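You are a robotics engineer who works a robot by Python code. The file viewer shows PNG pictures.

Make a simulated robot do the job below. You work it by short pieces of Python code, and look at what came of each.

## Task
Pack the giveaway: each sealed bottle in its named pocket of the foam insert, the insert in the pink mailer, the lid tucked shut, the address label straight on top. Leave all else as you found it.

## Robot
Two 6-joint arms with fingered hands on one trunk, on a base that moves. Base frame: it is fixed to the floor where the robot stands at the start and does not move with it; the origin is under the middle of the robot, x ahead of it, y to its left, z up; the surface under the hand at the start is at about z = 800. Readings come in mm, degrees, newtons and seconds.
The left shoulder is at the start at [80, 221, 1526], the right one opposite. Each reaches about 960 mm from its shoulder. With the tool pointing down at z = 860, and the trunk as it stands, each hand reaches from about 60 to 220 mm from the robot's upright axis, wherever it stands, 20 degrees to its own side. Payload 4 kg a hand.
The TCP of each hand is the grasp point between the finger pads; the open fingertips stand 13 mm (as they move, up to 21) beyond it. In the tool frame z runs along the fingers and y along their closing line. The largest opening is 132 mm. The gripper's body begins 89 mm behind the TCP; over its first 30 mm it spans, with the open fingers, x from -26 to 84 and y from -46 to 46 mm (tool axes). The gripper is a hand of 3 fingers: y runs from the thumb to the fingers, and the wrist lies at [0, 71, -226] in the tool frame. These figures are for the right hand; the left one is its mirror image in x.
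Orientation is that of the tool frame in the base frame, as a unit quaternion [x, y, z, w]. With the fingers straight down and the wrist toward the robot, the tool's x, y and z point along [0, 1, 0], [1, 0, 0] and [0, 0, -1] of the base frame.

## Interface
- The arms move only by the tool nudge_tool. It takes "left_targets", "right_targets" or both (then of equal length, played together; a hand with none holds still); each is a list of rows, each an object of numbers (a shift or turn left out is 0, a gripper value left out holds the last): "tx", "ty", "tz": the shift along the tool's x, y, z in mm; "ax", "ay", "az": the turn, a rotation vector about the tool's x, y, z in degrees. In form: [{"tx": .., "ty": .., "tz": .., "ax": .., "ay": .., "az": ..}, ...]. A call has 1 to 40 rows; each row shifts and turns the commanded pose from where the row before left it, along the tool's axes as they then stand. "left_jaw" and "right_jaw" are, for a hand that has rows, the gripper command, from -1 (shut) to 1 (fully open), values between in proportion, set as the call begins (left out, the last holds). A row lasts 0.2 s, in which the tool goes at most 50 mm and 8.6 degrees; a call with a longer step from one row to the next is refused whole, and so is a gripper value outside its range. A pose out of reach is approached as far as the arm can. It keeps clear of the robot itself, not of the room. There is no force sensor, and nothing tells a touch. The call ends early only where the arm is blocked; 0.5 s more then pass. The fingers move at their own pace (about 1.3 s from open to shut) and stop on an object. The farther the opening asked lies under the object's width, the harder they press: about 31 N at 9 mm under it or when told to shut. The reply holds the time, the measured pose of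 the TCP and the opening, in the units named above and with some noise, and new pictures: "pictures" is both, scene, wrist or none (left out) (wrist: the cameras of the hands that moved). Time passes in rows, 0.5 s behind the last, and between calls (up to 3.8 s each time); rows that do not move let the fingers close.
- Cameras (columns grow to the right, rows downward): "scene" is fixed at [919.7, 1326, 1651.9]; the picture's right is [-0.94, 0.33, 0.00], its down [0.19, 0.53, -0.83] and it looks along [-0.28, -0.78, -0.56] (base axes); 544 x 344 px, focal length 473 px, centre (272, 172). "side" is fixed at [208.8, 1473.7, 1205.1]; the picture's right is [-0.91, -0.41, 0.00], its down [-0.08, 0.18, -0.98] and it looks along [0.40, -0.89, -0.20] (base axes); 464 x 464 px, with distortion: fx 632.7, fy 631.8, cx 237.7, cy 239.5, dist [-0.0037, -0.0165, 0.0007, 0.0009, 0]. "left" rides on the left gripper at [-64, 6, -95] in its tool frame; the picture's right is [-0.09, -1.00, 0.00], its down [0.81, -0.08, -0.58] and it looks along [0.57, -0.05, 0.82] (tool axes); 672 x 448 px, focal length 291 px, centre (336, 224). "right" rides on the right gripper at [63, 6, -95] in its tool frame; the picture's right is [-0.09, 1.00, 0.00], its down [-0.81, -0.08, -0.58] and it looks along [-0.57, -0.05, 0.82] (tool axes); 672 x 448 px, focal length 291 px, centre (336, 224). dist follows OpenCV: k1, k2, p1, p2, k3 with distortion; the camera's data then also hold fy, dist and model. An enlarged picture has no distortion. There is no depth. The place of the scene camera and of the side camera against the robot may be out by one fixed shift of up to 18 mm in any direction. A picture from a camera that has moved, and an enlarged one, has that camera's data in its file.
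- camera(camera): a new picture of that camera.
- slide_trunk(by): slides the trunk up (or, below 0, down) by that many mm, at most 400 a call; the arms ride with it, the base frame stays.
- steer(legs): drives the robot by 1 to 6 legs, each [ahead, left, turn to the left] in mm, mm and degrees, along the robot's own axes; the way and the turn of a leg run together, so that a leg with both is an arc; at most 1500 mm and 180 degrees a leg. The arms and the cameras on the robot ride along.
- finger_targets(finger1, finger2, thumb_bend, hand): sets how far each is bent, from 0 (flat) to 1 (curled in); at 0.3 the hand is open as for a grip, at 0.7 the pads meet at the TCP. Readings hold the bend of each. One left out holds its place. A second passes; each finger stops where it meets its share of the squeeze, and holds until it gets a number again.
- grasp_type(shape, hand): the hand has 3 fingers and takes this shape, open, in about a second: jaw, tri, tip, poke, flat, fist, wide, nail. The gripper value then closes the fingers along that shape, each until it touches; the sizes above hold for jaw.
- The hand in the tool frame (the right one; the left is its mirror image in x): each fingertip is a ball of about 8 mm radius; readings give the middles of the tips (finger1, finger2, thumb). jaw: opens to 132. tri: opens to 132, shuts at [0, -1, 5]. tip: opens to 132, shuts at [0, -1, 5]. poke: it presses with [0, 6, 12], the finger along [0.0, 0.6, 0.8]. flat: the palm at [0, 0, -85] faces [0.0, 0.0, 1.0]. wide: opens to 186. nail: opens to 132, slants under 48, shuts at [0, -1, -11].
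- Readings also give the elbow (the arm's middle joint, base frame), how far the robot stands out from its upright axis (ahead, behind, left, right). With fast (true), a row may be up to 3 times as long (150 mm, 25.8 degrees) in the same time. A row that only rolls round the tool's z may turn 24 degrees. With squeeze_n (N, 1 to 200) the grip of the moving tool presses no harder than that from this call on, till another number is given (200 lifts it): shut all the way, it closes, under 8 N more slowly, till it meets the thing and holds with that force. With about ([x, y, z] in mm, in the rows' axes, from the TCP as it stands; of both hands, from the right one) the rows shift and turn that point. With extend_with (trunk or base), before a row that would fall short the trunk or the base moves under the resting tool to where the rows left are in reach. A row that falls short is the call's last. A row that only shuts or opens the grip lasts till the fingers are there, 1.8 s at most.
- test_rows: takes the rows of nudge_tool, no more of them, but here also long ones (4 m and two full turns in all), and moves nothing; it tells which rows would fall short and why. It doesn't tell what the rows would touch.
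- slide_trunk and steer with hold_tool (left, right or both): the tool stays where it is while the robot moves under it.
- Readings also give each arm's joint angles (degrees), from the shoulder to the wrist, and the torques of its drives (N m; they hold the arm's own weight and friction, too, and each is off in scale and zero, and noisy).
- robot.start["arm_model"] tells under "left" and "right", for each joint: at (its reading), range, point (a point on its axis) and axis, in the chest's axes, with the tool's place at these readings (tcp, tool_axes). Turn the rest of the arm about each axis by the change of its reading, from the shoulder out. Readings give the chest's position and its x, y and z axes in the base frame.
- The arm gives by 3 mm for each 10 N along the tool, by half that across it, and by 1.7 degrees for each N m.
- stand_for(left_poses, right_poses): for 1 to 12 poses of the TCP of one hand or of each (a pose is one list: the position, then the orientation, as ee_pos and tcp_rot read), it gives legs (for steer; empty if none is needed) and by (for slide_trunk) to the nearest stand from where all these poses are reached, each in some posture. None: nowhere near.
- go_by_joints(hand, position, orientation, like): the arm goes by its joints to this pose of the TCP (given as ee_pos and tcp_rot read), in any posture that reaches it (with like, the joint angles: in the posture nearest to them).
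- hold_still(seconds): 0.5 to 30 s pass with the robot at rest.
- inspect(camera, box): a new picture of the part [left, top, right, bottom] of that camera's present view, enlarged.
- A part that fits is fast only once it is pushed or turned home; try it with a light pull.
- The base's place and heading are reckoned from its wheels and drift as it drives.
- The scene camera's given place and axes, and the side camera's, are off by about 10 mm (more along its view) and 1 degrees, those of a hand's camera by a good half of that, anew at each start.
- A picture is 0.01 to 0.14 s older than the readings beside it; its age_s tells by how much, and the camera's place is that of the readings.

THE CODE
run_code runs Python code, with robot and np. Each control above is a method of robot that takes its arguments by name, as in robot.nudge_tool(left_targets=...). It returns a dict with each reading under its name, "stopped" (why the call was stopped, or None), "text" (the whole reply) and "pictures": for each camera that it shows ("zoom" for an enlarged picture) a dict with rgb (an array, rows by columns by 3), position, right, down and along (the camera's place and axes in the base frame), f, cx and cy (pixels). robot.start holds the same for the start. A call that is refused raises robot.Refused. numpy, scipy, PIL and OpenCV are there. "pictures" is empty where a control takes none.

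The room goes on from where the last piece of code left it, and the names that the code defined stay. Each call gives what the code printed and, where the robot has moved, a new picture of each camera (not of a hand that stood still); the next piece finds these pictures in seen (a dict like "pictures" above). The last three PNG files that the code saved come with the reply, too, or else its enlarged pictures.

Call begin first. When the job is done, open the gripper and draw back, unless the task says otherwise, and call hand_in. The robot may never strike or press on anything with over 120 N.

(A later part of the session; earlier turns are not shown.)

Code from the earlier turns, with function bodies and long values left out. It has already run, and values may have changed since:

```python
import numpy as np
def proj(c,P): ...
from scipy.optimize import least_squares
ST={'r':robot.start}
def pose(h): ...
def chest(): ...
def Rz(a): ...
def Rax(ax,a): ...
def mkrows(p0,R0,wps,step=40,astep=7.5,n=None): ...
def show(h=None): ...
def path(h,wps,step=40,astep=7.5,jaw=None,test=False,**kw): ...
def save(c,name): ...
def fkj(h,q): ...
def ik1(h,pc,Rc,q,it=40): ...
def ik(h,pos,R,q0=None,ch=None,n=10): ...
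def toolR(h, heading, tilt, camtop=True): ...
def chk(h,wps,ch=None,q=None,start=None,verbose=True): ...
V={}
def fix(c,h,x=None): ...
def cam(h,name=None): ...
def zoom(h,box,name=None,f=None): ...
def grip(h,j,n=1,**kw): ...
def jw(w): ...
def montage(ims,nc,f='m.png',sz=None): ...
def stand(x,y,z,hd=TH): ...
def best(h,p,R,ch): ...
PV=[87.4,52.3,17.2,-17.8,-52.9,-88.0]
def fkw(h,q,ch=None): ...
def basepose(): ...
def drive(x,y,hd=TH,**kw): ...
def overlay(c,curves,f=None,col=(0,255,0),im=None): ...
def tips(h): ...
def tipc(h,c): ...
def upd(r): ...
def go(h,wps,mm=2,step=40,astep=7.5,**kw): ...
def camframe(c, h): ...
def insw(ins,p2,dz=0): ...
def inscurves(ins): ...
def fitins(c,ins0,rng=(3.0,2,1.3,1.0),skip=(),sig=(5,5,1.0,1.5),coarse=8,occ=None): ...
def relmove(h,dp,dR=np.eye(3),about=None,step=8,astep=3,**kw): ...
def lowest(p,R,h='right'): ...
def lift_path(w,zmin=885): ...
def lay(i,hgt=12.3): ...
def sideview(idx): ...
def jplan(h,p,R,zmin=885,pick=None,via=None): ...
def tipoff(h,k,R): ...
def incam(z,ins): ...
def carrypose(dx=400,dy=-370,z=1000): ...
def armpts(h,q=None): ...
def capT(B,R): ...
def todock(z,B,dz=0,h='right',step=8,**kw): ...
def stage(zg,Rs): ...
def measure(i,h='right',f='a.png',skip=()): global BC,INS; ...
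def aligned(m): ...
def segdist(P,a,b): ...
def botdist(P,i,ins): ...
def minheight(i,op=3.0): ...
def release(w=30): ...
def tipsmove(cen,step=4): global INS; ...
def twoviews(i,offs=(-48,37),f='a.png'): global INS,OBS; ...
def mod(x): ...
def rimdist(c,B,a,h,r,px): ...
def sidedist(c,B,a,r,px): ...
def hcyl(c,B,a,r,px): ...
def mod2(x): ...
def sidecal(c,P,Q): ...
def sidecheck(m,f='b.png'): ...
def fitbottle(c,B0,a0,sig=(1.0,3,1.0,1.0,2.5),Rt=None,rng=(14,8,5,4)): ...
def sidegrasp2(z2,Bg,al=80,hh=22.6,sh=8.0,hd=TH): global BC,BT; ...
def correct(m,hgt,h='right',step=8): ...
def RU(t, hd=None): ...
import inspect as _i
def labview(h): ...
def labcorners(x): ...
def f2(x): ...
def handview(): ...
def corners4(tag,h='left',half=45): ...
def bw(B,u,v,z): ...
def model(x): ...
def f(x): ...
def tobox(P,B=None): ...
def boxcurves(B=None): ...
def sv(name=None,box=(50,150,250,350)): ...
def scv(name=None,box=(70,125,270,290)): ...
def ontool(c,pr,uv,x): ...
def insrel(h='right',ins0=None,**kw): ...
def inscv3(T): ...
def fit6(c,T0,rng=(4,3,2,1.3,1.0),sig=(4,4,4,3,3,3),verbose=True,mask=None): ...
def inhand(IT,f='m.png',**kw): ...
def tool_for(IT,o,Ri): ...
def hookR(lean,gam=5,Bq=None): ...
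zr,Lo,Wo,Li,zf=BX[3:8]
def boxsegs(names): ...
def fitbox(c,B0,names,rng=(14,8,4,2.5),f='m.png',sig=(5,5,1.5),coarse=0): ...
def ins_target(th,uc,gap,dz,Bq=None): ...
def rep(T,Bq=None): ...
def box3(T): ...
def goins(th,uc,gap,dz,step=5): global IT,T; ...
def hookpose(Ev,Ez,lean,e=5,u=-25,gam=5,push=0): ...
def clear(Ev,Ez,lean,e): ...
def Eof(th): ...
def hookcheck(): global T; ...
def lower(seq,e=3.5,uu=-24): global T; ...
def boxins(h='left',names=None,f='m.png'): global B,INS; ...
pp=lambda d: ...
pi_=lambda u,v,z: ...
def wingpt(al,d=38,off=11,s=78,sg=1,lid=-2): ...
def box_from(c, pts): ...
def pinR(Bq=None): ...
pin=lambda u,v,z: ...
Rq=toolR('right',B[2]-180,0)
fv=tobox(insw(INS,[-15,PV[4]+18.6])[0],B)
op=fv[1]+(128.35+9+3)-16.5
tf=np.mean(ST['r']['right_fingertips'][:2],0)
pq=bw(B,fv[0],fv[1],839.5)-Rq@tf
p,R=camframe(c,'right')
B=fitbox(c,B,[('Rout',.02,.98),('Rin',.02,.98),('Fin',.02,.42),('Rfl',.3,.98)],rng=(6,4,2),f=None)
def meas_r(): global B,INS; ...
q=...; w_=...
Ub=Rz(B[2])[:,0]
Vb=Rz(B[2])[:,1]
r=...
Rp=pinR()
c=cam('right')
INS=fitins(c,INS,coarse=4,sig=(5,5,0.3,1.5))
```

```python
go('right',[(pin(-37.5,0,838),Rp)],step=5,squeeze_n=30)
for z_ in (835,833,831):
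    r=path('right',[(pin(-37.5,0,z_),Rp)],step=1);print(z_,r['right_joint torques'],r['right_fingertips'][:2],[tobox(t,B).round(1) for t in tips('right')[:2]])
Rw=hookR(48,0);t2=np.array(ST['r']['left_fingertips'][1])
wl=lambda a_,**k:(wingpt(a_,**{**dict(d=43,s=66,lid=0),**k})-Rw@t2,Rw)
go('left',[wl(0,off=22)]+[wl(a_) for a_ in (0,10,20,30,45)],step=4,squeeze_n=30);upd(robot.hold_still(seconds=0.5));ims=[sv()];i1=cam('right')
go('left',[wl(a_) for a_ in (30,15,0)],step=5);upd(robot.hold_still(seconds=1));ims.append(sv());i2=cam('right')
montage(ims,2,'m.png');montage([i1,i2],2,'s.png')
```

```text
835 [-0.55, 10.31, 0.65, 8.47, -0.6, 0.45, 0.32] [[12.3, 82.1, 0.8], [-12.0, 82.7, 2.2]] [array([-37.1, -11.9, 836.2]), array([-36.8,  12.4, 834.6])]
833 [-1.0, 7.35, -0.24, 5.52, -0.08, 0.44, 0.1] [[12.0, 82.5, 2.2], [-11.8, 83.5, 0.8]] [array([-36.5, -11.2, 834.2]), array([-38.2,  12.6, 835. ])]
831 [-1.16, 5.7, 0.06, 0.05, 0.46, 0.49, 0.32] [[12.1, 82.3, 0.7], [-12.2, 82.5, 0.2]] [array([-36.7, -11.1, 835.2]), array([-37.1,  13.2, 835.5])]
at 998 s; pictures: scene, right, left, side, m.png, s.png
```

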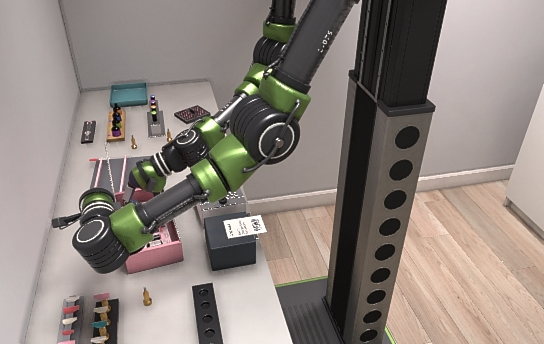

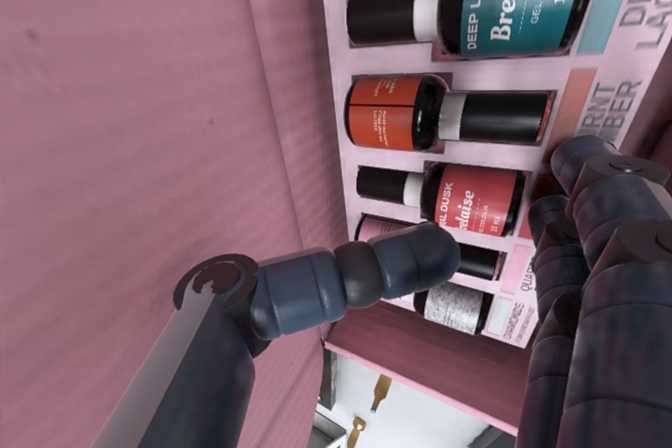

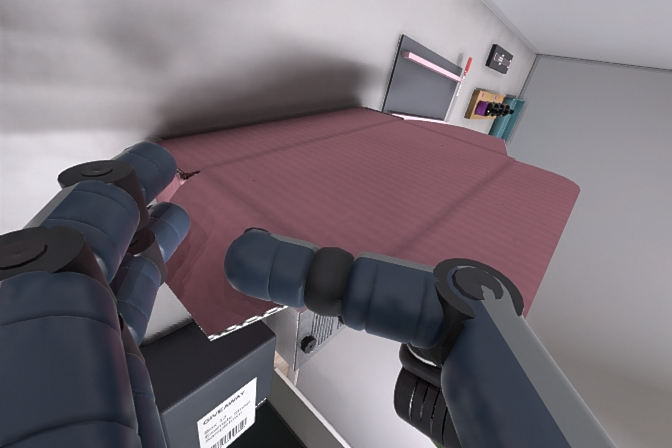

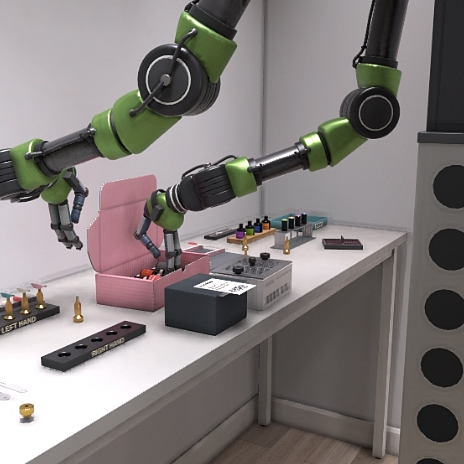

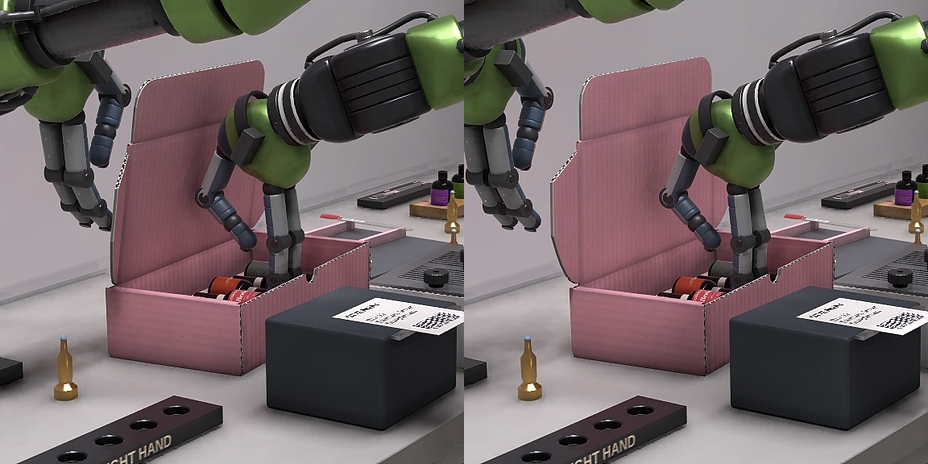

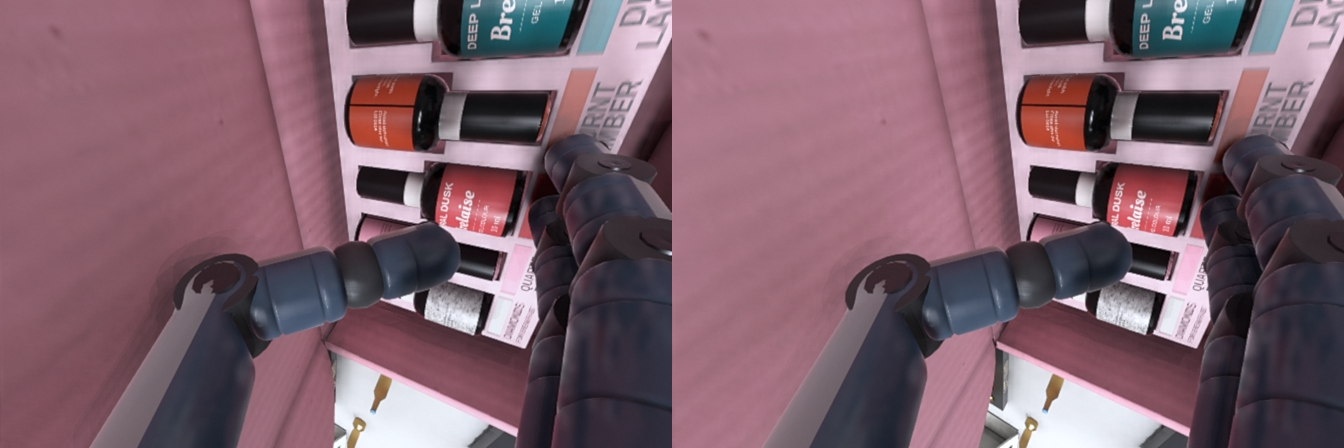

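```python
relmove('right',np.array([0,0,-2.3]),step=3);print(ST['r']['right_joint torques'])
for k in range(2):r=upd(robot.finger_targets(finger1=0.1,thumb_bend=1.0,hand='left'))
print(r['left_fingertips'],r['right_joint torques']);t2=np.array(r['left_fingertips'][1])
Rw=hookR(52,0)
wl=lambda a_,**k:(wingpt(a_,**{**dict(d=41,s=68,lid=2),**k})-Rw@t2,Rw)
go('left',[wl(a_) for a_ in (0,15,30,45,60,75,90)],step=5);upd(robot.hold_still(seconds=0.5));ims=[sv()];i1=cam('left')
save(ims[0],'m.png');print(ST['r']['right_joint torques'])
```

```text
[-1.89, 3.06, -0.82, -0.84, 0.68, 0.62, 0.37]
[[-11.7, 94.2, -6.5], [12.1, 69.3, 6.0], [-0.7, 27.6, -25.4]] [-1.88, 3.04, 0.68, -1.18, 0.68, 0.55, 0.43]
[-1.47, 3.93, -0.49, -1.89, 0.92, 0.82, 0.37]
at 1007 s; pictures: scene, left, side, m.png
```

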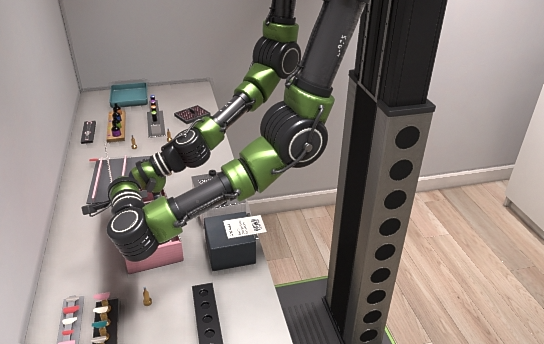

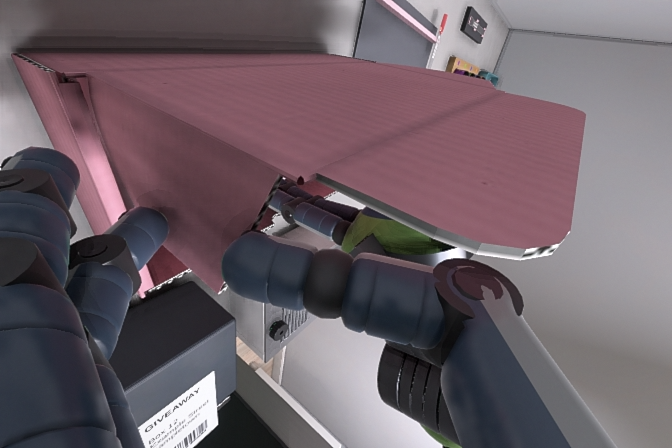

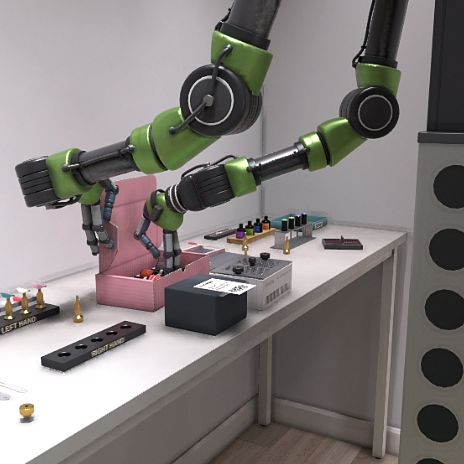

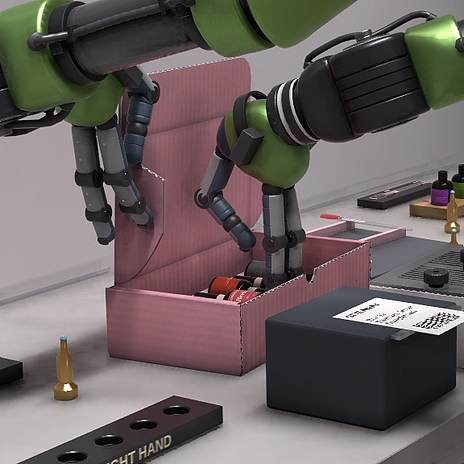

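```python
for k in range(3):
    relmove('right',np.array([0,0,1.5]),step=3);tq=ST['r']['right_joint torques'];print(tq)
    if tq[3]>3:break
go('left',[wl(a_) for a_ in (100,110,120)],step=3);upd(robot.hold_still(seconds=0.5));ims=[sv()];i1=cam('left')
go('left',[wl(a_) for a_ in (105,90,75,60)]+[wl(55,off=25)],step=5);upd(robot.hold_still(seconds=1));ims.append(sv());i2=cam('left');V['w1']=i2
montage(ims,2,'m.png');montage([i1,i2],2,'s.png');print(ST['r']['right_joint torques'])
```

```text
[-1.94, 4.69, -1.21, -0.42, 0.64, 0.66, 0.63]
[-3.2, 4.87, -0.1, 1.16, 0.3, 0.59, 0.5]
[-2.68, 5.99, -0.58, 3.23, 0.19, 0.42, 0.48]
[-1.57, 4.73, -0.62, 2.89, 0.33, 0.46, 0.15]
at 1018 s; pictures: scene, left, side, m.png, s.png
```

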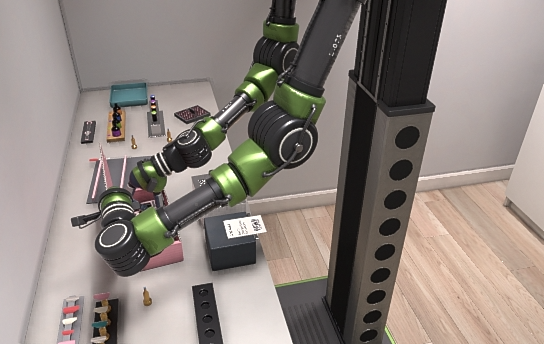

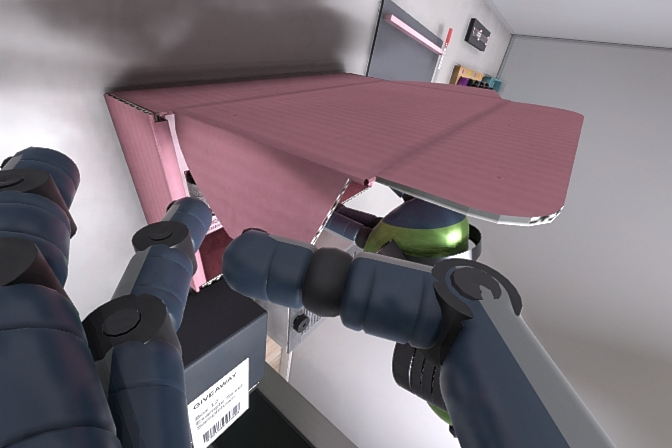

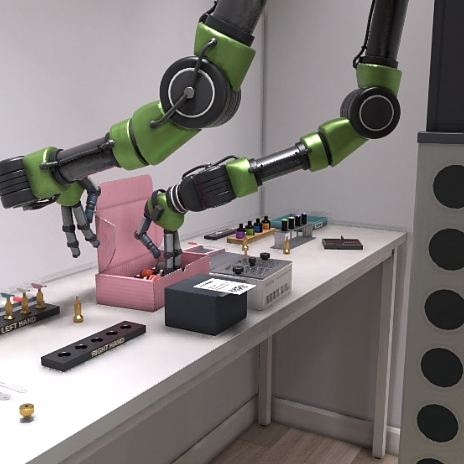

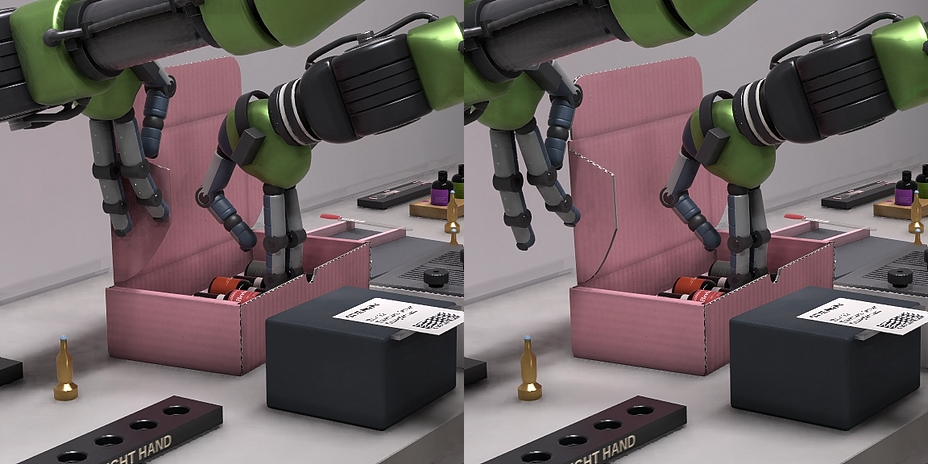

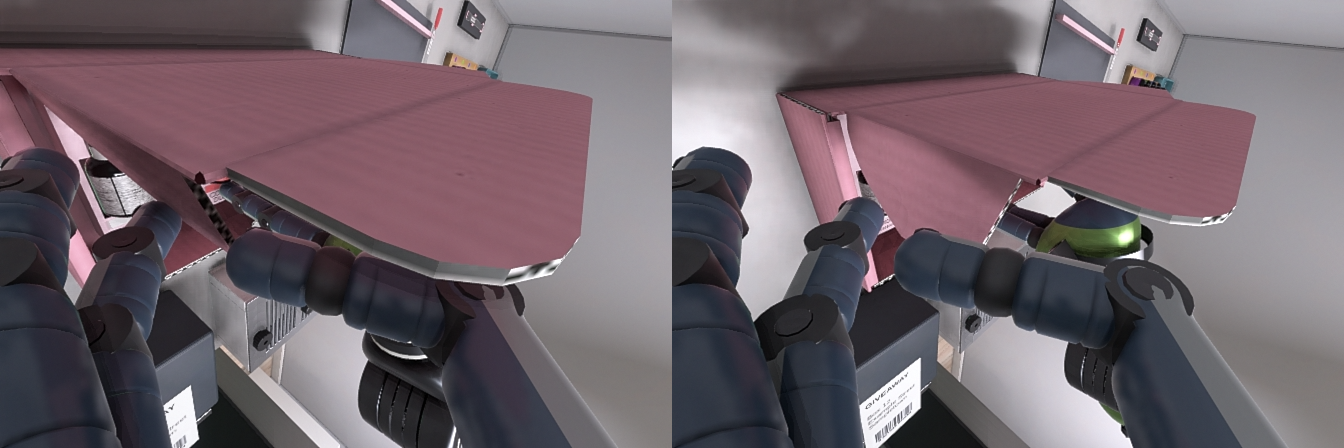

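```python
WOUT=[(0,120),(52,102),(52,57),(40,34),(27,15),(15,6),(3,2)]
def lidpt(be,s,v,n=0,Bq=None):
    b=np.radians(be);return bw(B if Bq is None else Bq,65.8-s*np.sin(b)+n*np.cos(b),v,864.3+s*np.cos(b)+n*np.sin(b))
def wpt(be,al,sg,d,s,off=0,Bq=None):
    a=np.radians(al);return lidpt(be,s,sg*(115+d*np.cos(a)+off*np.sin(a)),-d*np.sin(a)+off*np.cos(a),Bq)
def fpt(be,ph,r_,v,off=0,Bq=None):
    a=np.radians(ph);return lidpt(be,128.5+r_*np.cos(a)+off*np.sin(a),v,-r_*np.sin(a)+off*np.cos(a),Bq)
FL_=58.
def lidcurves(x,Bq=None):
    be,aL,aR,ph=x[:4]
    return [[lidpt(be,s,v,0,Bq) for s,v in ((0,115),(128.5,115),(128.5,-115),(0,-115))],[wpt(be,aL,1,d,s,0,Bq) for d,s in WOUT],[wpt(be,aR,-1,d,s,0,Bq) for d,s in WOUT],
            [fpt(be,ph,r_,v,0,Bq) for r_,v in ((0,110),(FL_-20,110),(FL_-6,104),(FL_,90),(FL_,-90),(FL_-6,-104),(FL_-20,-110),(0,-110))]]
def outer(Bq=None):
    Bq=B if Bq is None else Bq
    q=lambda z:[bw(Bq,a*Wo/2,b*Lo/2,z) for a,b in((1,1),(1,-1),(-1,-1),(-1,1),(1,1))]
    return [q(zr),[bw(Bq,Wo/2,Lo/2,zr),bw(Bq,Wo/2,Lo/2,800.5),bw(Bq,-Wo/2,Lo/2,800.5),bw(Bq,-Wo/2,Lo/2,zr)],[bw(Bq,-Wo/2,Lo/2,800.5),bw(Bq,-Wo/2,-Lo/2,800.5),bw(Bq,-Wo/2,-Lo/2,zr)]]
zs=sv();save(zs,'z.png')
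XS=sidecal(zs,np.array([bw(B,Wo/2,Lo/2,zr),bw(B,Wo/2,Lo/2,800.5),bw(B,-Wo/2,Lo/2,zr),bw(B,-Wo/2,Lo/2,800.5),bw(B,-Wo/2,-Lo/2,zr)]),np.array([(106,287),(109,357),(240,304),(242,375),(369,244)]));print(XS.round(1))
def svc(box=(50,150,250,350)):return fix(zoom('side',list(box)),None,XS)
LX=[2,88,0,0]
zs=svc();c=cam('left');montage([overlay(zs,outer()+lidcurves(LX)),overlay(c,outer()[:2]+lidcurves(LX))],2,'m.png')
```

```text
[ 0.2 18.5 -6.5  0.3  0.6 -0.5]
at 1018 s; pictures: z.png, m.png
```

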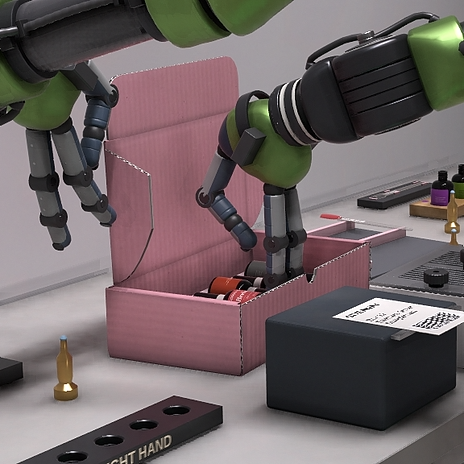

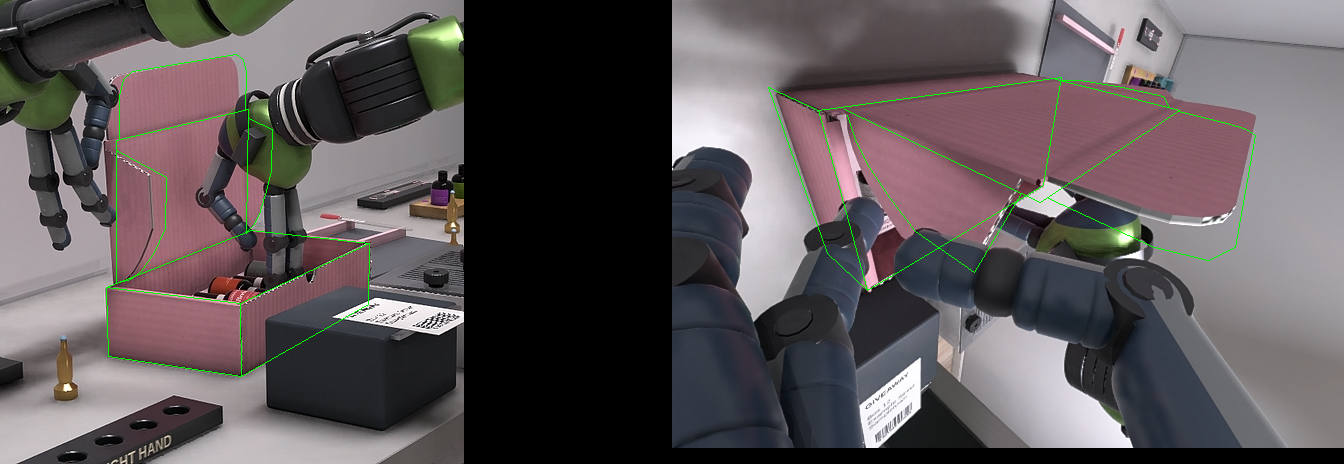

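```python
def fitlid(obs,x0,free=(0,1)):
    # obs: (camera, kind, args, pixel[, 'line' second args])
    def P(x,k,a):
        if k=='lid':return lidpt(x[0],*a)
        if k=='wL':return wpt(x[0],x[1],1,*a)
        if k=='wR':return wpt(x[0],x[2],-1,*a)
        return fpt(x[0],x[3],*a)
    def f(y):
        x=np.array(x0,float);x[list(free)]=y;out=[]
        for ob in obs:
            c,k,a,q=ob[:4];p1=proj(c,P(x,k,a));s=c['f']/((P(x,k,a)-c['position'])@c['along'])
            if len(ob)>4:
                p2=proj(c,P(x,k,ob[4]));t=(p2-p1)/np.linalg.norm(p2-p1);out.append(((np.array(q)-p1)@[-t[1],t[0]])/s)
            else:out+=list((p1-q)/s)
        return out
    o=least_squares(f,np.array(x0,float)[list(free)]);x=np.array(x0,float);x[list(free)]=o.x;print('angles',x.round(1),'res mm',np.round(o.fun,1));return x
LX=fitlid([(zs,'wL',(52,102),(151,176)),(zs,'wL',(52,57),(153,228)),(zs,'lid',(128.5,115),(107,141)),(c,'lid',(128.5,115),(371,182)),(c,'wL',(0,120),(315,245),(52,102)),(c,'wL',(0,120),(346,184),(52,102))],LX)
montage([overlay(zs,outer()+lidcurves(LX)),overlay(c,outer()[:2]+lidcurves(LX))],2,'m.png')
```

```text
angles [-1.7 75.5  0.   0. ] res mm [-0.2 -0.6  0.4 -0.9  1.1 -0.8  0.5 -0.1 -1.6 -0. ]
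at 1018 s; pictures: m.png
```

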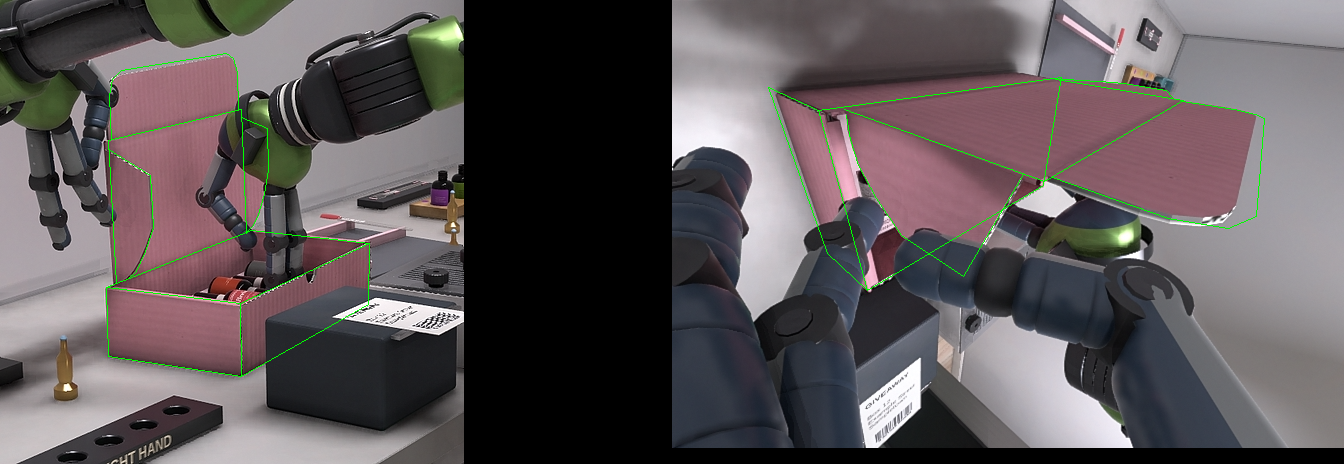

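```python
def wingpose(al,sg=1,d=41,s=68,off=10.5,be=-1.5,lean=52):
    yaw=np.clip(al-85,0,50)*0.9
    if sg==1:R=Rz(yaw)@hookR(lean,0);t=t2
    else:R=Rz(B[2]-yaw)@Rax([1,0,0],lean)@toolR('right',0,0);t=t2r
    return wpt(be,al,sg,d,s,off)-R@t,R
HP=[(-12,94,-6.5),(0,27.6,-25.4),(0,-24,-42),(-28,0,-115),(0,-46,-115),(-84,6,-100),(-12,35,-95)]
for al in (120,135,150):
    p,R=wingpose(al);print(al,[tobox(p+R@np.array(t),B).round().tolist() for t in HP],best('left',p,R,chest())[:1])
def overfold(h,amax,a0=70,**k):
    sg=1 if h=='left' else -1
    go(h,[wingpose(a_,sg,**k) for a_ in list(np.arange(a0,amax-1,10))+[amax]],step=5,astep=3);upd(robot.hold_still(seconds=0.5));i1=cam(h);s1=svc()
    go(h,[wingpose(a_,sg,**k) for a_ in list(np.arange(amax-10,a0-1,-10))]+[wingpose(65,sg,**{**k,'off':22})],step=6,astep=3.5);upd(robot.hold_still(seconds=1));i2=cam(h);s2=svc()
    return i1,s1,i2,s2
i1,s1,i2,s2=overfold('left',135)
montage([overlay(s1,lidcurves([-1.5,135,0,0])[1:2]),overlay(s2,lidcurves([-1.5,90,0,0])[1:2])],2,'m.png');montage([overlay(i1,lidcurves([-1.5,135,0,0])[:2]),overlay(i2,lidcurves([-1.5,90,0,0])[:2])],2,'s.png')
```

```text
120 [[34.0, 138.0, 922.0], [38.0, 109.0, 986.0], [47.0, 93.0, 1036.0], [34.0, 169.0, 1062.0], [24.0, 131.0, 1099.0], [85.0, 192.0, 1048.0], [17.0, 166.0, 1023.0]] [(56, [6, -3, 0, 80, 100, -59, 74])]
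135 [[30.0, 128.0, 921.0], [40.0, 101.0, 985.0], [54.0, 88.0, 1036.0], [22.0, 159.0, 1062.0], [23.0, 119.0, 1099.0], [68.0, 193.0, 1048.0], [7.0, 152.0, 1022.0]] [(59, [-1, -7, 0, 84, -71, 40, -112])]
150 [[37.0, 120.0, 921.0], [47.0, 93.0, 985.0], [60.0, 79.0, 1036.0], [29.0, 150.0, 1062.0], [29.0, 111.0, 1098.0], [74.0, 184.0, 1048.0], [14.0, 143.0, 1022.0]] [(59, [-2, -6, 0, 83, -70, 39, -113])]
at 1030 s; pictures: scene, left, side, m.png, s.png
```

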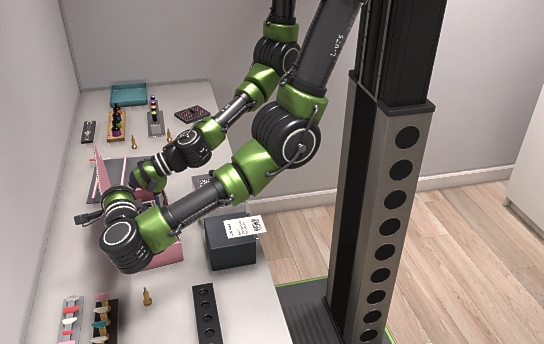

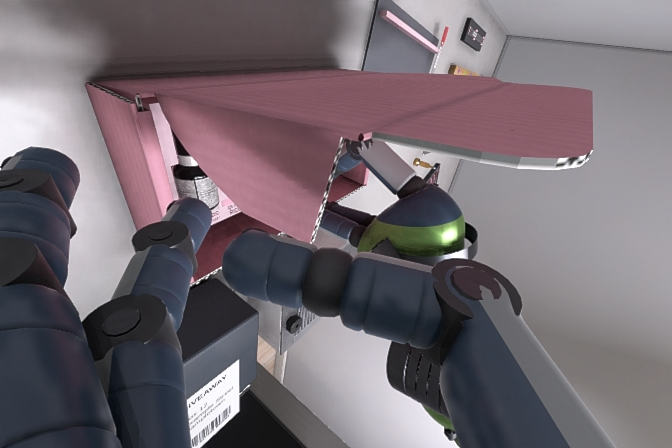

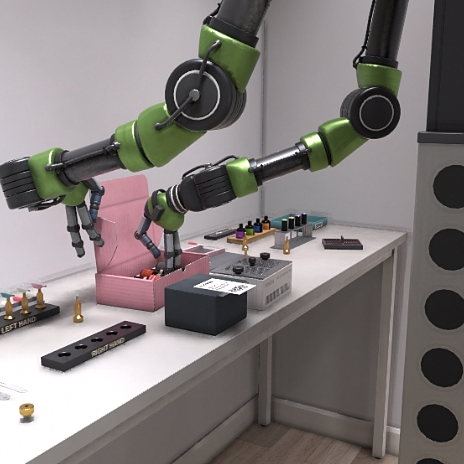

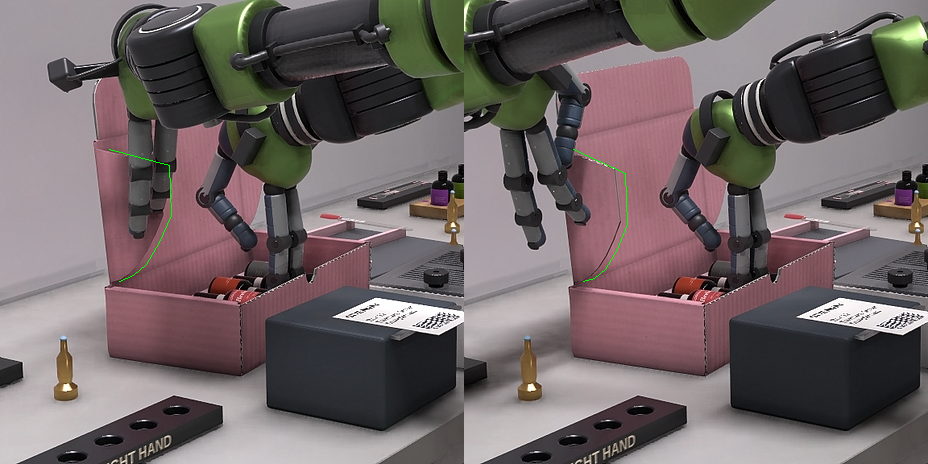

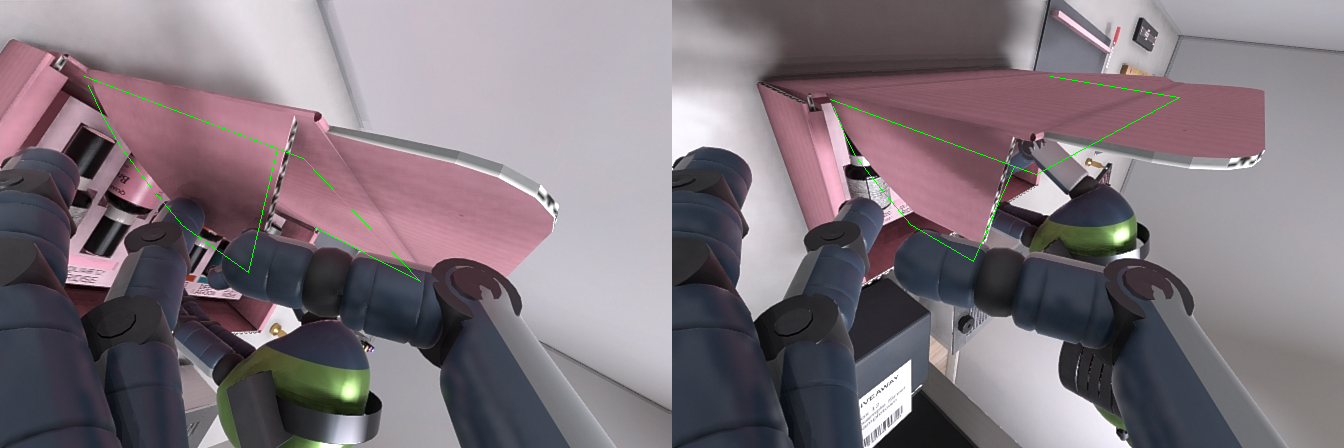

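```python
print('at max');fitlid([(i1,'lid',(128.5,115),(322,116)),(i1,'wL',(0,120),(271,226),(52,102)),(i1,'wL',(0,120),(294,122),(52,102)),(s1,'lid',(128.5,115),(95,141))],[-6,130,0,0])
print('rest');LX=fitlid([(i2,'lid',(128.5,115),(1039-672,136)),(i2,'wL',(0,120),(986-672,245),(52,102)),(i2,'wL',(0,120),(1014-672,140),(52,102)),(s2,'wL',(52,102),(616-464,171)),(s2,'wL',(52,57),(620-464,224))],LX)
montage([overlay(s2,outer()+lidcurves(LX)),overlay(i2,outer()[:2]+lidcurves(LX))],2,'m.png')
```

```text
at max
angles [ -7.1 132.9   0.    0. ] res mm [ 1.2 -0.8 -0.   0.4  1.4 -0.8]
rest
angles [-6.  86.7  0.   0. ] res mm [ 0.1  2.1 -2.3  0.4 -1.  -1.8  0.8 -3.1]
at 1030 s; pictures: m.png
```

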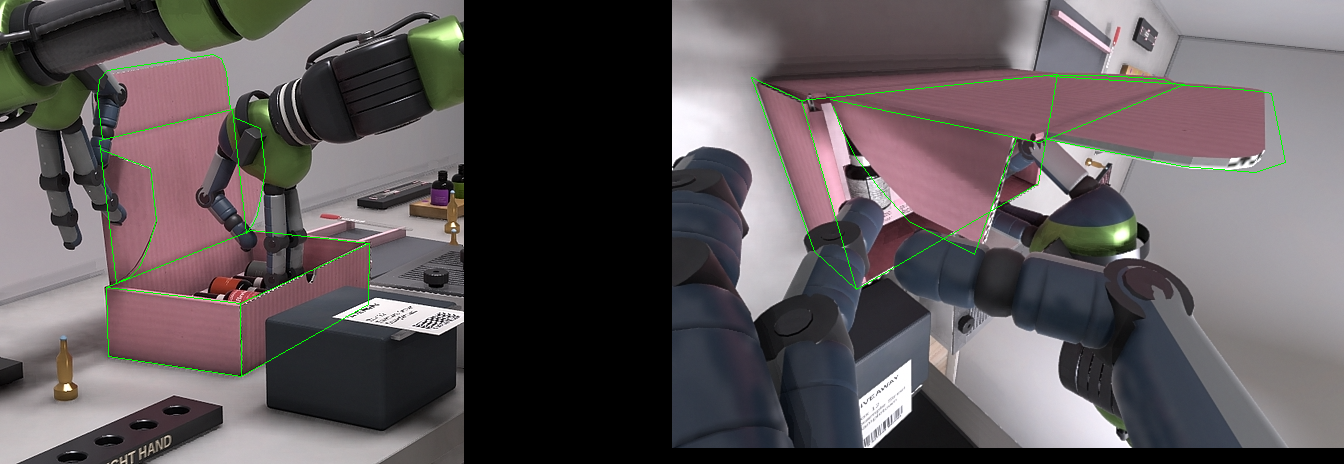

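```python
FL_=55.
relmove('right',np.array([0,0,8.]),step=2);relmove('right',np.array([0,0,75.])-Ub*25,step=15)
go('right',[(pin(-80,-150,975),Rp)],step=25);show('right')
t2r=np.array([-12,69.3,5.5])
pr0,Rr0=wingpose(0,-1,off=25,be=-6)
print(best('right',pr0,Rr0,chest()))
for al in (45,90,120,140):p,R=wingpose(al,-1,be=-6);print(al,best('right',p,R,chest()))
Rm=Rz(B[2])@Rax([1,0,0],40)@Rax([0,1,0],-15)@toolR('right',0,0);pm=bw(B,-40,-200,1020)
print(best('right',pm,Rm,chest()));print(chk('right',[(pm,Rm)],verbose=False))
print(robot.test_rows(right_targets=mkrows(*pose('right'),[(pm,Rm)],40,7))['text'])
```

```text
right [ 895.8  179.  1017.2] z [0.502, 0.016, -0.865] y [-0.864, -0.016, -0.502] w 48.1 q [-10.5, -16.8, 0.0, 110.8, -7.5, -24.1, -171.7]
[]
45 []
90 [(13, [9, 28, 0, 39, -93, 102, -113]), (13, [9, 28, 0, 38, 87, -102, 66])]
120 [(42, [7, 9, 0, 67, 96, -73, 75]), (42, [7, 9, 0, 67, -84, 73, -105])]
140 [(59, [2, 3, 0, 75, 101, -56, 73]), (59, [2, 3, 0, 75, -79, 56, -106])]
[(5, [25, 8, 0, 80, 80, -110, 73]), (5, [25, 7, 0, 80, -100, 110, -107])]
(array([  20.6,   21.7,    0. ,   73.8,   81.9, -102.9, -172. ]), np.float64(411.5423985294981), np.float64(0.0))
right hand would fall short: row 1, 2, 3, 4, 5, 6, 7, 8, 9, 10, 11, 12 (row 1: joint 6 at its end (1 is at the shoulder); short by 6.0 mm and 6.0 degrees; another posture of the arm reaches the last pose; with extend_with the robot looks for a place from which the rows are in reach)
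right fingertips at the last pose, as now bent (base frame): [[879.0, 59.0, 967.0], [857.0, 65.0, 962.0], [860.0, 87.0, 1021.0]]
at 1035 s; pictures: scene, right, side
```

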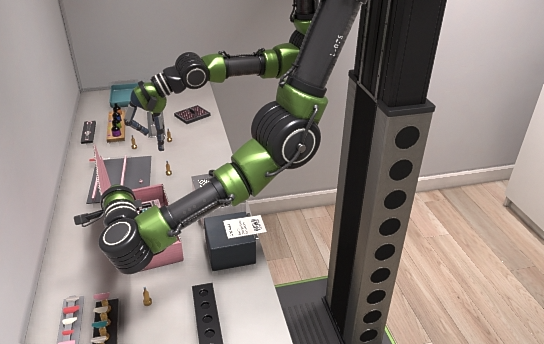

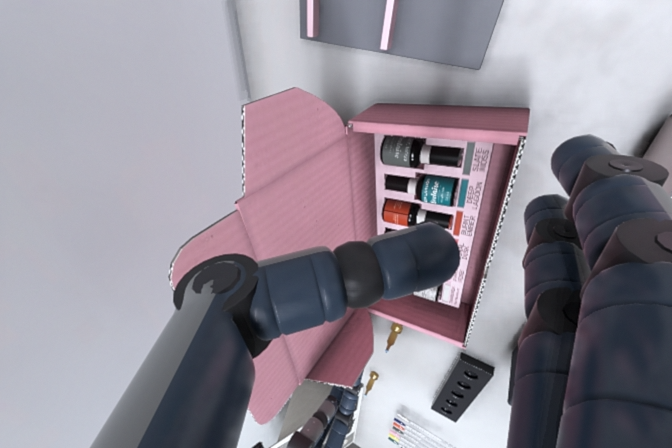

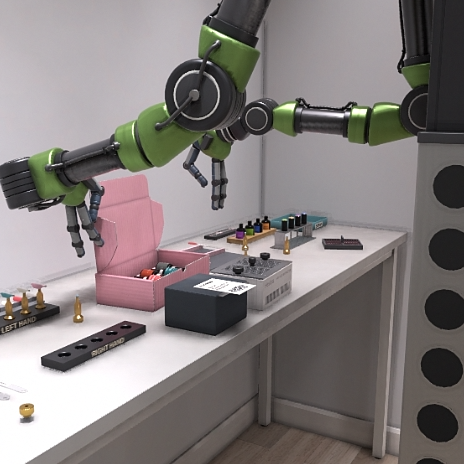

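```python
def lpin(z=835.,u=-37.5,v=50):
    R=hookR(8,30);return bw(B,u,v,z)-R@np.array([12,64.5,5.2]),R
for bx,by,cz,hd in [(410,270,1520,1.3),(410,300,1520,-5.5),(410,330,1500,-5.5),(420,300,1470,-5.5),(410,270,1520,-5.5)]:
    ch=stand(bx,by,cz,hd);print(bx,by,cz,hd)
    for al,of in ((0,25),(45,10),(90,10),(140,10)):print('   R',al,best('right',*wingpose(al,-1,off=of,be=-6),ch)[:1])
    print('   Rm',best('right',pm,Rm,ch)[:1]);print('   Lpin',best('left',*lpin(),ch)[:2],best('left',*lpin(930),ch)[:1])
```

```text
410 270 1520 1.3
   R 0 [(17, [8, 29, 0, 44, 89, -98, 73])]
   R 45 [(17, [8, 18, 0, 61, 90, -98, 80])]
   R 90 [(24, [6, 11, 0, 71, 92, -91, 83])]
   R 140 [(55, [-6, -6, 0, 92, 99, -39, 80])]
   Rm [(14, [22, -6, 0, 102, 82, -101, 83])]
   Lpin [(54, [-19, -12, 0, 90, 53, -46, 72]), (37, [-19, -12, 0, 90, -127, 46, -108])] [(39, [-19, -15, 0, 108, 43, -56, 87])]
410 300 1520 -5.5
   R 0 [(15, [3, 39, 0, 26, 87, -100, 64])]
   R 45 [(15, [4, 24, 0, 52, 89, -100, 77])]
   R 90 [(21, [1, 16, 0, 64, 91, -94, 81])]
   R 140 [(59, [-9, -3, 0, 88, 98, -43, 81])]
   Rm [(12, [17, -2, 0, 97, 82, -103, 82])]
   Lpin [(51, [-18, -15, 0, 92, 51, -41, 76]), (35, [-18, -15, 0, 92, -129, 41, -103])] [(37, [-18, -17, 0, 110, 40, -52, 92])]
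410 330 1500 -5.5
   R 0 [(12, [6, 36, 0, 34, 87, -103, 70])]
   R 45 [(11, [7, 24, 0, 56, 90, -104, 80])]
   R 90 [(18, [5, 16, 0, 68, 91, -97, 84])]
   R 140 [(55, [-4, -3, 0, 92, 94, -47, 86])]
   Rm [(8, [21, 0, 0, 98, 83, -107, 85])]
   Lpin [(52, [-23, -14, 0, 95, 44, -39, 86]), (28, [-23, -14, 0, 95, -136, 39, -94])] [(35, [-23, -15, 0, 112, 34, -52, 100])]
420 300 1470 -5.5
   R 0 [(15, [3, 29, 0, 52, 90, -100, 81])]
   R 45 [(15, [4, 19, 0, 68, 91, -100, 88])]
   R 90 [(22, [1, 13, 0, 77, 92, -93, 90])]
   R 140 [(48, [-9, -5, 0, 99, 89, -42, 93])]
   Rm [(10, [18, -2, 0, 107, 84, -105, 91])]
   Lpin [(44, [-18, -18, 0, 103, 44, -46, 86]), (28, [-18, -18, 0, 103, -136, 46, -94])] [(27, [-18, -19, 0, 120, 36, -58, 99])]
410 270 1520 -5.5
   R 0 [(18, [0, 37, 0, 29, 89, -97, 66])]
   R 45 [(18, [0, 23, 0, 54, 90, -97, 77])]
   R 90 [(25, [-2, 16, 0, 65, 92, -90, 81])]
   R 140 [(60, [-14, -2, 0, 87, 99, -38, 79])]
   Rm [(16, [13, -3, 0, 99, 82, -99, 83])]
   Lpin [(50, [-11, -16, 0, 93, 54, -46, 71]), (38, [-11, -16, 0, 93, -126, 46, -109])] [(35, [-11, -19, 0, 112, 44, -56, 86])]
at 1035 s; pictures: none, as the robot has not moved
```

```python
p,R=pose('left');go('left',[(p+Vb*45+[0,0,10],R),(bw(B,-70,270,1050),hookR(25,25))],step=25,astep=6)
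drive(410,290,hd=basepose()[2])
go('right',[(pin(-130,-230,1000),Rp)],step=25);show('right')
Rm=Rz(B[2])@Rax([1,0,0],30)@Rax([0,1,0],-20)@toolR('right',0,0);pm=bw(B,-70,-240,1030)
w=jplan('right',pm,Rm,zmin=950,pick=lambda q:q[5]<0)
for a_,b_ in w[::4]:print(tobox(a_,B).round(),tobox(lowest(a_,b_),B).round())
```

```text
base [408.2, 284.7, -5.7]
right [ 847.2   92.1 1041.1] z [0.501, 0.012, -0.865] y [-0.865, -0.017, -0.501] w 48.1 q [-14.0, -26.9, 0.0, 122.0, -15.1, -25.9, -163.9]
Traceback (most recent call last):
  File "code198", line 6, in <module>
    w=jplan('right',pm,Rm,zmin=950,pick=lambda q:q[5]<0)
  File "code58", line 4, in jplan
    s=[q for q in s if margin(h,q)>3 and (pick is None or pick(q))];qe=min(s,key=lambda q:np.abs(q-q0).sum())
                                                                       ~~~^^^^^^^^^^^^^^^^^^^^^^^^^^^^^^^^^^^
ValueError: min() iterable argument is empty
at 1041 s; pictures: scene, right, left, side
```

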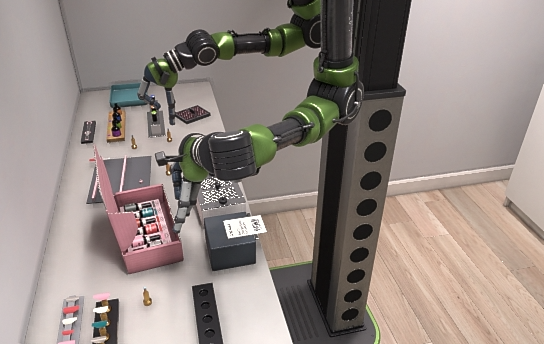

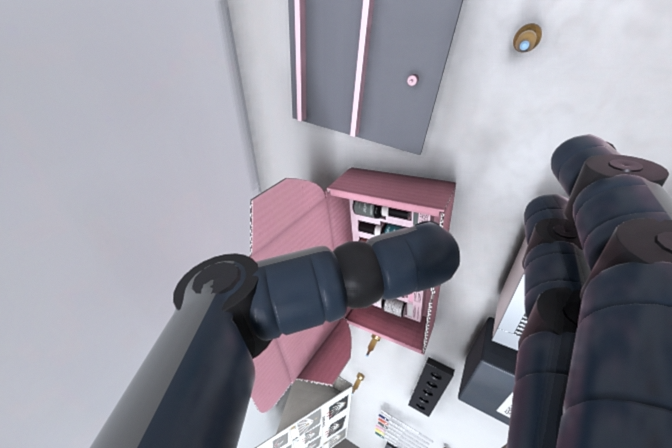

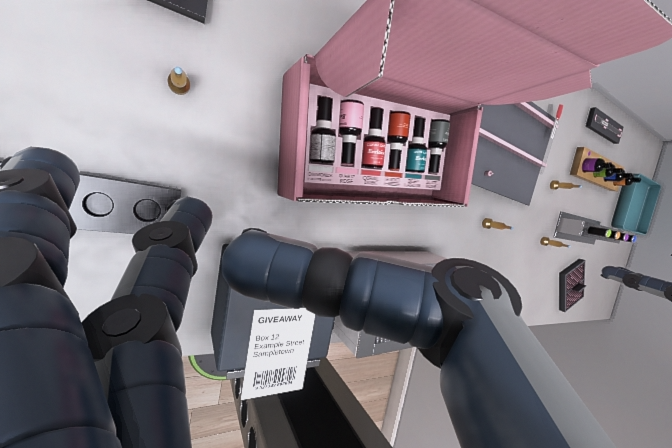

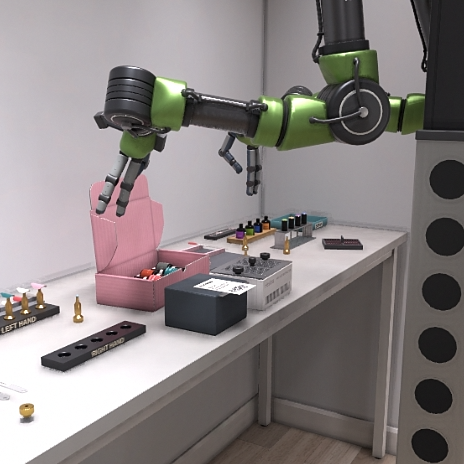

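```python
z=zoom('left',[240,0,570,220]);B=fitbox(z,B,['Lbot','FLv',('Fin',.02,.42),('Fin',.58,.98),('Rout',.02,.9),('Lin',.02,.7)],rng=(16,10,6,3,2),f=None)
INS[:2]=bw(B,4.9,-3.5,0)[:2];INS[3]=B[2]+.4;INS=fitins(z,INS,coarse=3);print(tobox(INS[:3],B))
Ub=Rz(B[2])[:,0];Vb=Rz(B[2])[:,1]
overlay(z,outer()+lidcurves(LX)+inscurves(INS)[:1],'m.png');save(z,'z.png');zl=z
Rm=Rz(B[2]-15)@Rax([1,0,0],15)@Rax([0,1,0],-25)@toolR('right',0,0);pm=bw(B,-70,-220,1030);print(best('right',pm,Rm,chest()))
w=jplan('right',pm,Rm,zmin=950,pick=lambda q:q[5]<0)
for a_,b_ in w[::4]:print(tobox(a_,B).round(),tobox(lowest(a_,b_),B).round())
```

```text
box [901.45, 325.51, 1.23] n 144 med px 0.31
insert [906.31, 324.81, 828.78, 1.71] n 231 med res 0.19
[  4.8  -0.8 828.8]
[]
Traceback (most recent call last):
  File "code199", line 7, in <module>
    w=jplan('right',pm,Rm,zmin=950,pick=lambda q:q[5]<0)
  File "code58", line 4, in jplan
    s=[q for q in s if margin(h,q)>3 and (pick is None or pick(q))];qe=min(s,key=lambda q:np.abs(q-q0).sum())
                                                                       ~~~^^^^^^^^^^^^^^^^^^^^^^^^^^^^^^^^^^^
ValueError: min() iterable argument is empty
at 1041 s; pictures: m.png, z.png
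```

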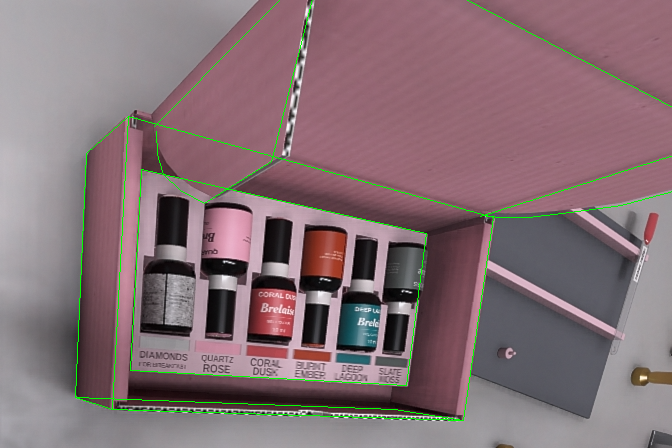

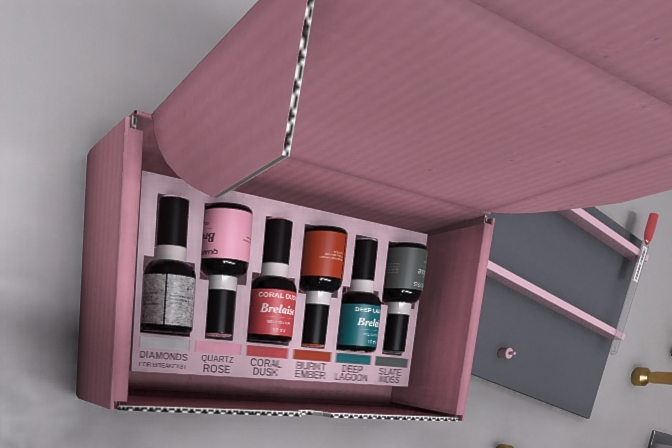

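```python
print(chest(),pm)
for q in ([0,-5,0,100,70,-75,70],[0,0,0,90,50,-70,80],[5,5,0,85,85,-90,80]):
    p,R=fkw('right',q);print(q,tobox(p,B).round(),R[:,2].round(2),R[:,1].round(2))
print(best('right',pm,Rm,chest()),Rm.round(2))
for al,of in ((0,25),(45,10),(90,10),(140,10)):print('   R',al,best('right',*wingpose(al,-1,off=of,be=-6),chest())[:1])
```

```text
(array([ 410.7,  285.8, 1560.1]), array([[ 1. ,  0.1,  0. ],
       [-0.1,  1. ,  0. ],
       [-0. , -0. ,  1. ]])) [ 836.2  104.1 1030. ]
[0, -5, 0, 100, 70, -75, 70] [  22. -154. 1035.] [ 0.5  0.4 -0.8] [ 0.  -0.9 -0.4]
[0, 0, 0, 90, 50, -70, 80] [  35. -222.  951.] [ 0.4  0.1 -0.9] [-0.2 -1.  -0.2]
[5, 5, 0, 85, 85, -90, 80] [  20. -143. 1045.] [ 0.2  0.7 -0.7] [ 0.  -0.7 -0.7]
[] [[ 0.8 -0.2  0.5]
 [-0.3 -0.9  0.1]
 [ 0.4 -0.3 -0.9]]
   R 0 []
   R 45 []
   R 90 []
   R 140 []
at 1041 s; pictures: none, as the robot has not moved
```

```python
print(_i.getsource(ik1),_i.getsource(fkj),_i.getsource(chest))
q=np.array([0,-5,0,100,70,-75,70.]);p,R=fkw('right',q);cp,cR=chest();print(ST['r']['chest axes'])
print(ik1('right',cR.T@(p-cp),cR.T@R,q+3,25),ik('right',p,R))
```

```text
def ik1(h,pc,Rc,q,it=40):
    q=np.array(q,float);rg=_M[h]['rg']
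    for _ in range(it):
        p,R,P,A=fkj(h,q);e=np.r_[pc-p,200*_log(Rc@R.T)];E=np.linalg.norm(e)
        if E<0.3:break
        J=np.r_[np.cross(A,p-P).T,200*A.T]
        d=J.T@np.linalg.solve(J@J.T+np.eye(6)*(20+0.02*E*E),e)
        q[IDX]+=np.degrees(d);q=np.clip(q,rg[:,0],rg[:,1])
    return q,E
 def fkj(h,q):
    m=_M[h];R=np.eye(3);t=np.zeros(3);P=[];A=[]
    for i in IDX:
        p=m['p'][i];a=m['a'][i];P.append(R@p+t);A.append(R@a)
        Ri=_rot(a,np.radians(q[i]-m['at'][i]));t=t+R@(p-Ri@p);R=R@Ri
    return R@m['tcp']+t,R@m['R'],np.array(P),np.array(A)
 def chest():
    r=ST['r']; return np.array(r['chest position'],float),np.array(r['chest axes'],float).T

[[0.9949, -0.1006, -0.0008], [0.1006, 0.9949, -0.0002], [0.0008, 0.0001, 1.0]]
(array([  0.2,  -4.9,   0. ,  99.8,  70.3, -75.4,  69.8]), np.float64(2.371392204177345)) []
at 1041 s; pictures: none, as the robot has not moved
```

```python
def chest():
    r=ST['r'];A_=np.array(r['chest axes'],float).T;u_,_,vt=np.linalg.svd(A_);return np.array(r['chest position'],float),u_@vt
print(best('right',pm,Rm,chest()))
w=jplan('right',pm,Rm,zmin=950,pick=lambda q:q[5]<0)
for a_,b_ in w[::4]:print(tobox(a_,B).round(),tobox(lowest(a_,b_),B).round())
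```

```text
[(29, [5, -19, 0, 118, 55, -74, 83]), (29, [5, -19, 0, 118, -125, 74, -97])]
plan 42 [  4.9 -19.4   0.  118.2  54.5 -73.6  83. ] 0.2 11.5 x range 836.0 915.0 y 72.0 179.0
[ -64. -223. 1039.] [ -89. -247. 1008.]
[ -65. -184. 1043.] [ -96. -184. 1008.]
[ -57. -155. 1065.] [ -82. -178. 1027.]
[ -41. -146. 1095.] [-134. -212. 1046.]
[ -22. -156. 1121.] [ -49. -207. 1050.]
[  -4. -182. 1135.] [ -50. -191. 1056.]
[   7. -213. 1131.] [ -37. -232. 1052.]
[   7. -240. 1110.] [ -51. -217. 1043.]
[  -5. -253. 1081.] [  -9. -236. 1037.]
[ -29. -248. 1051.] [ -37. -217. 1018.]
[ -61. -227. 1032.] [ -84. -252. 1000.]
at 1041 s; pictures: none, as the robot has not moved
```

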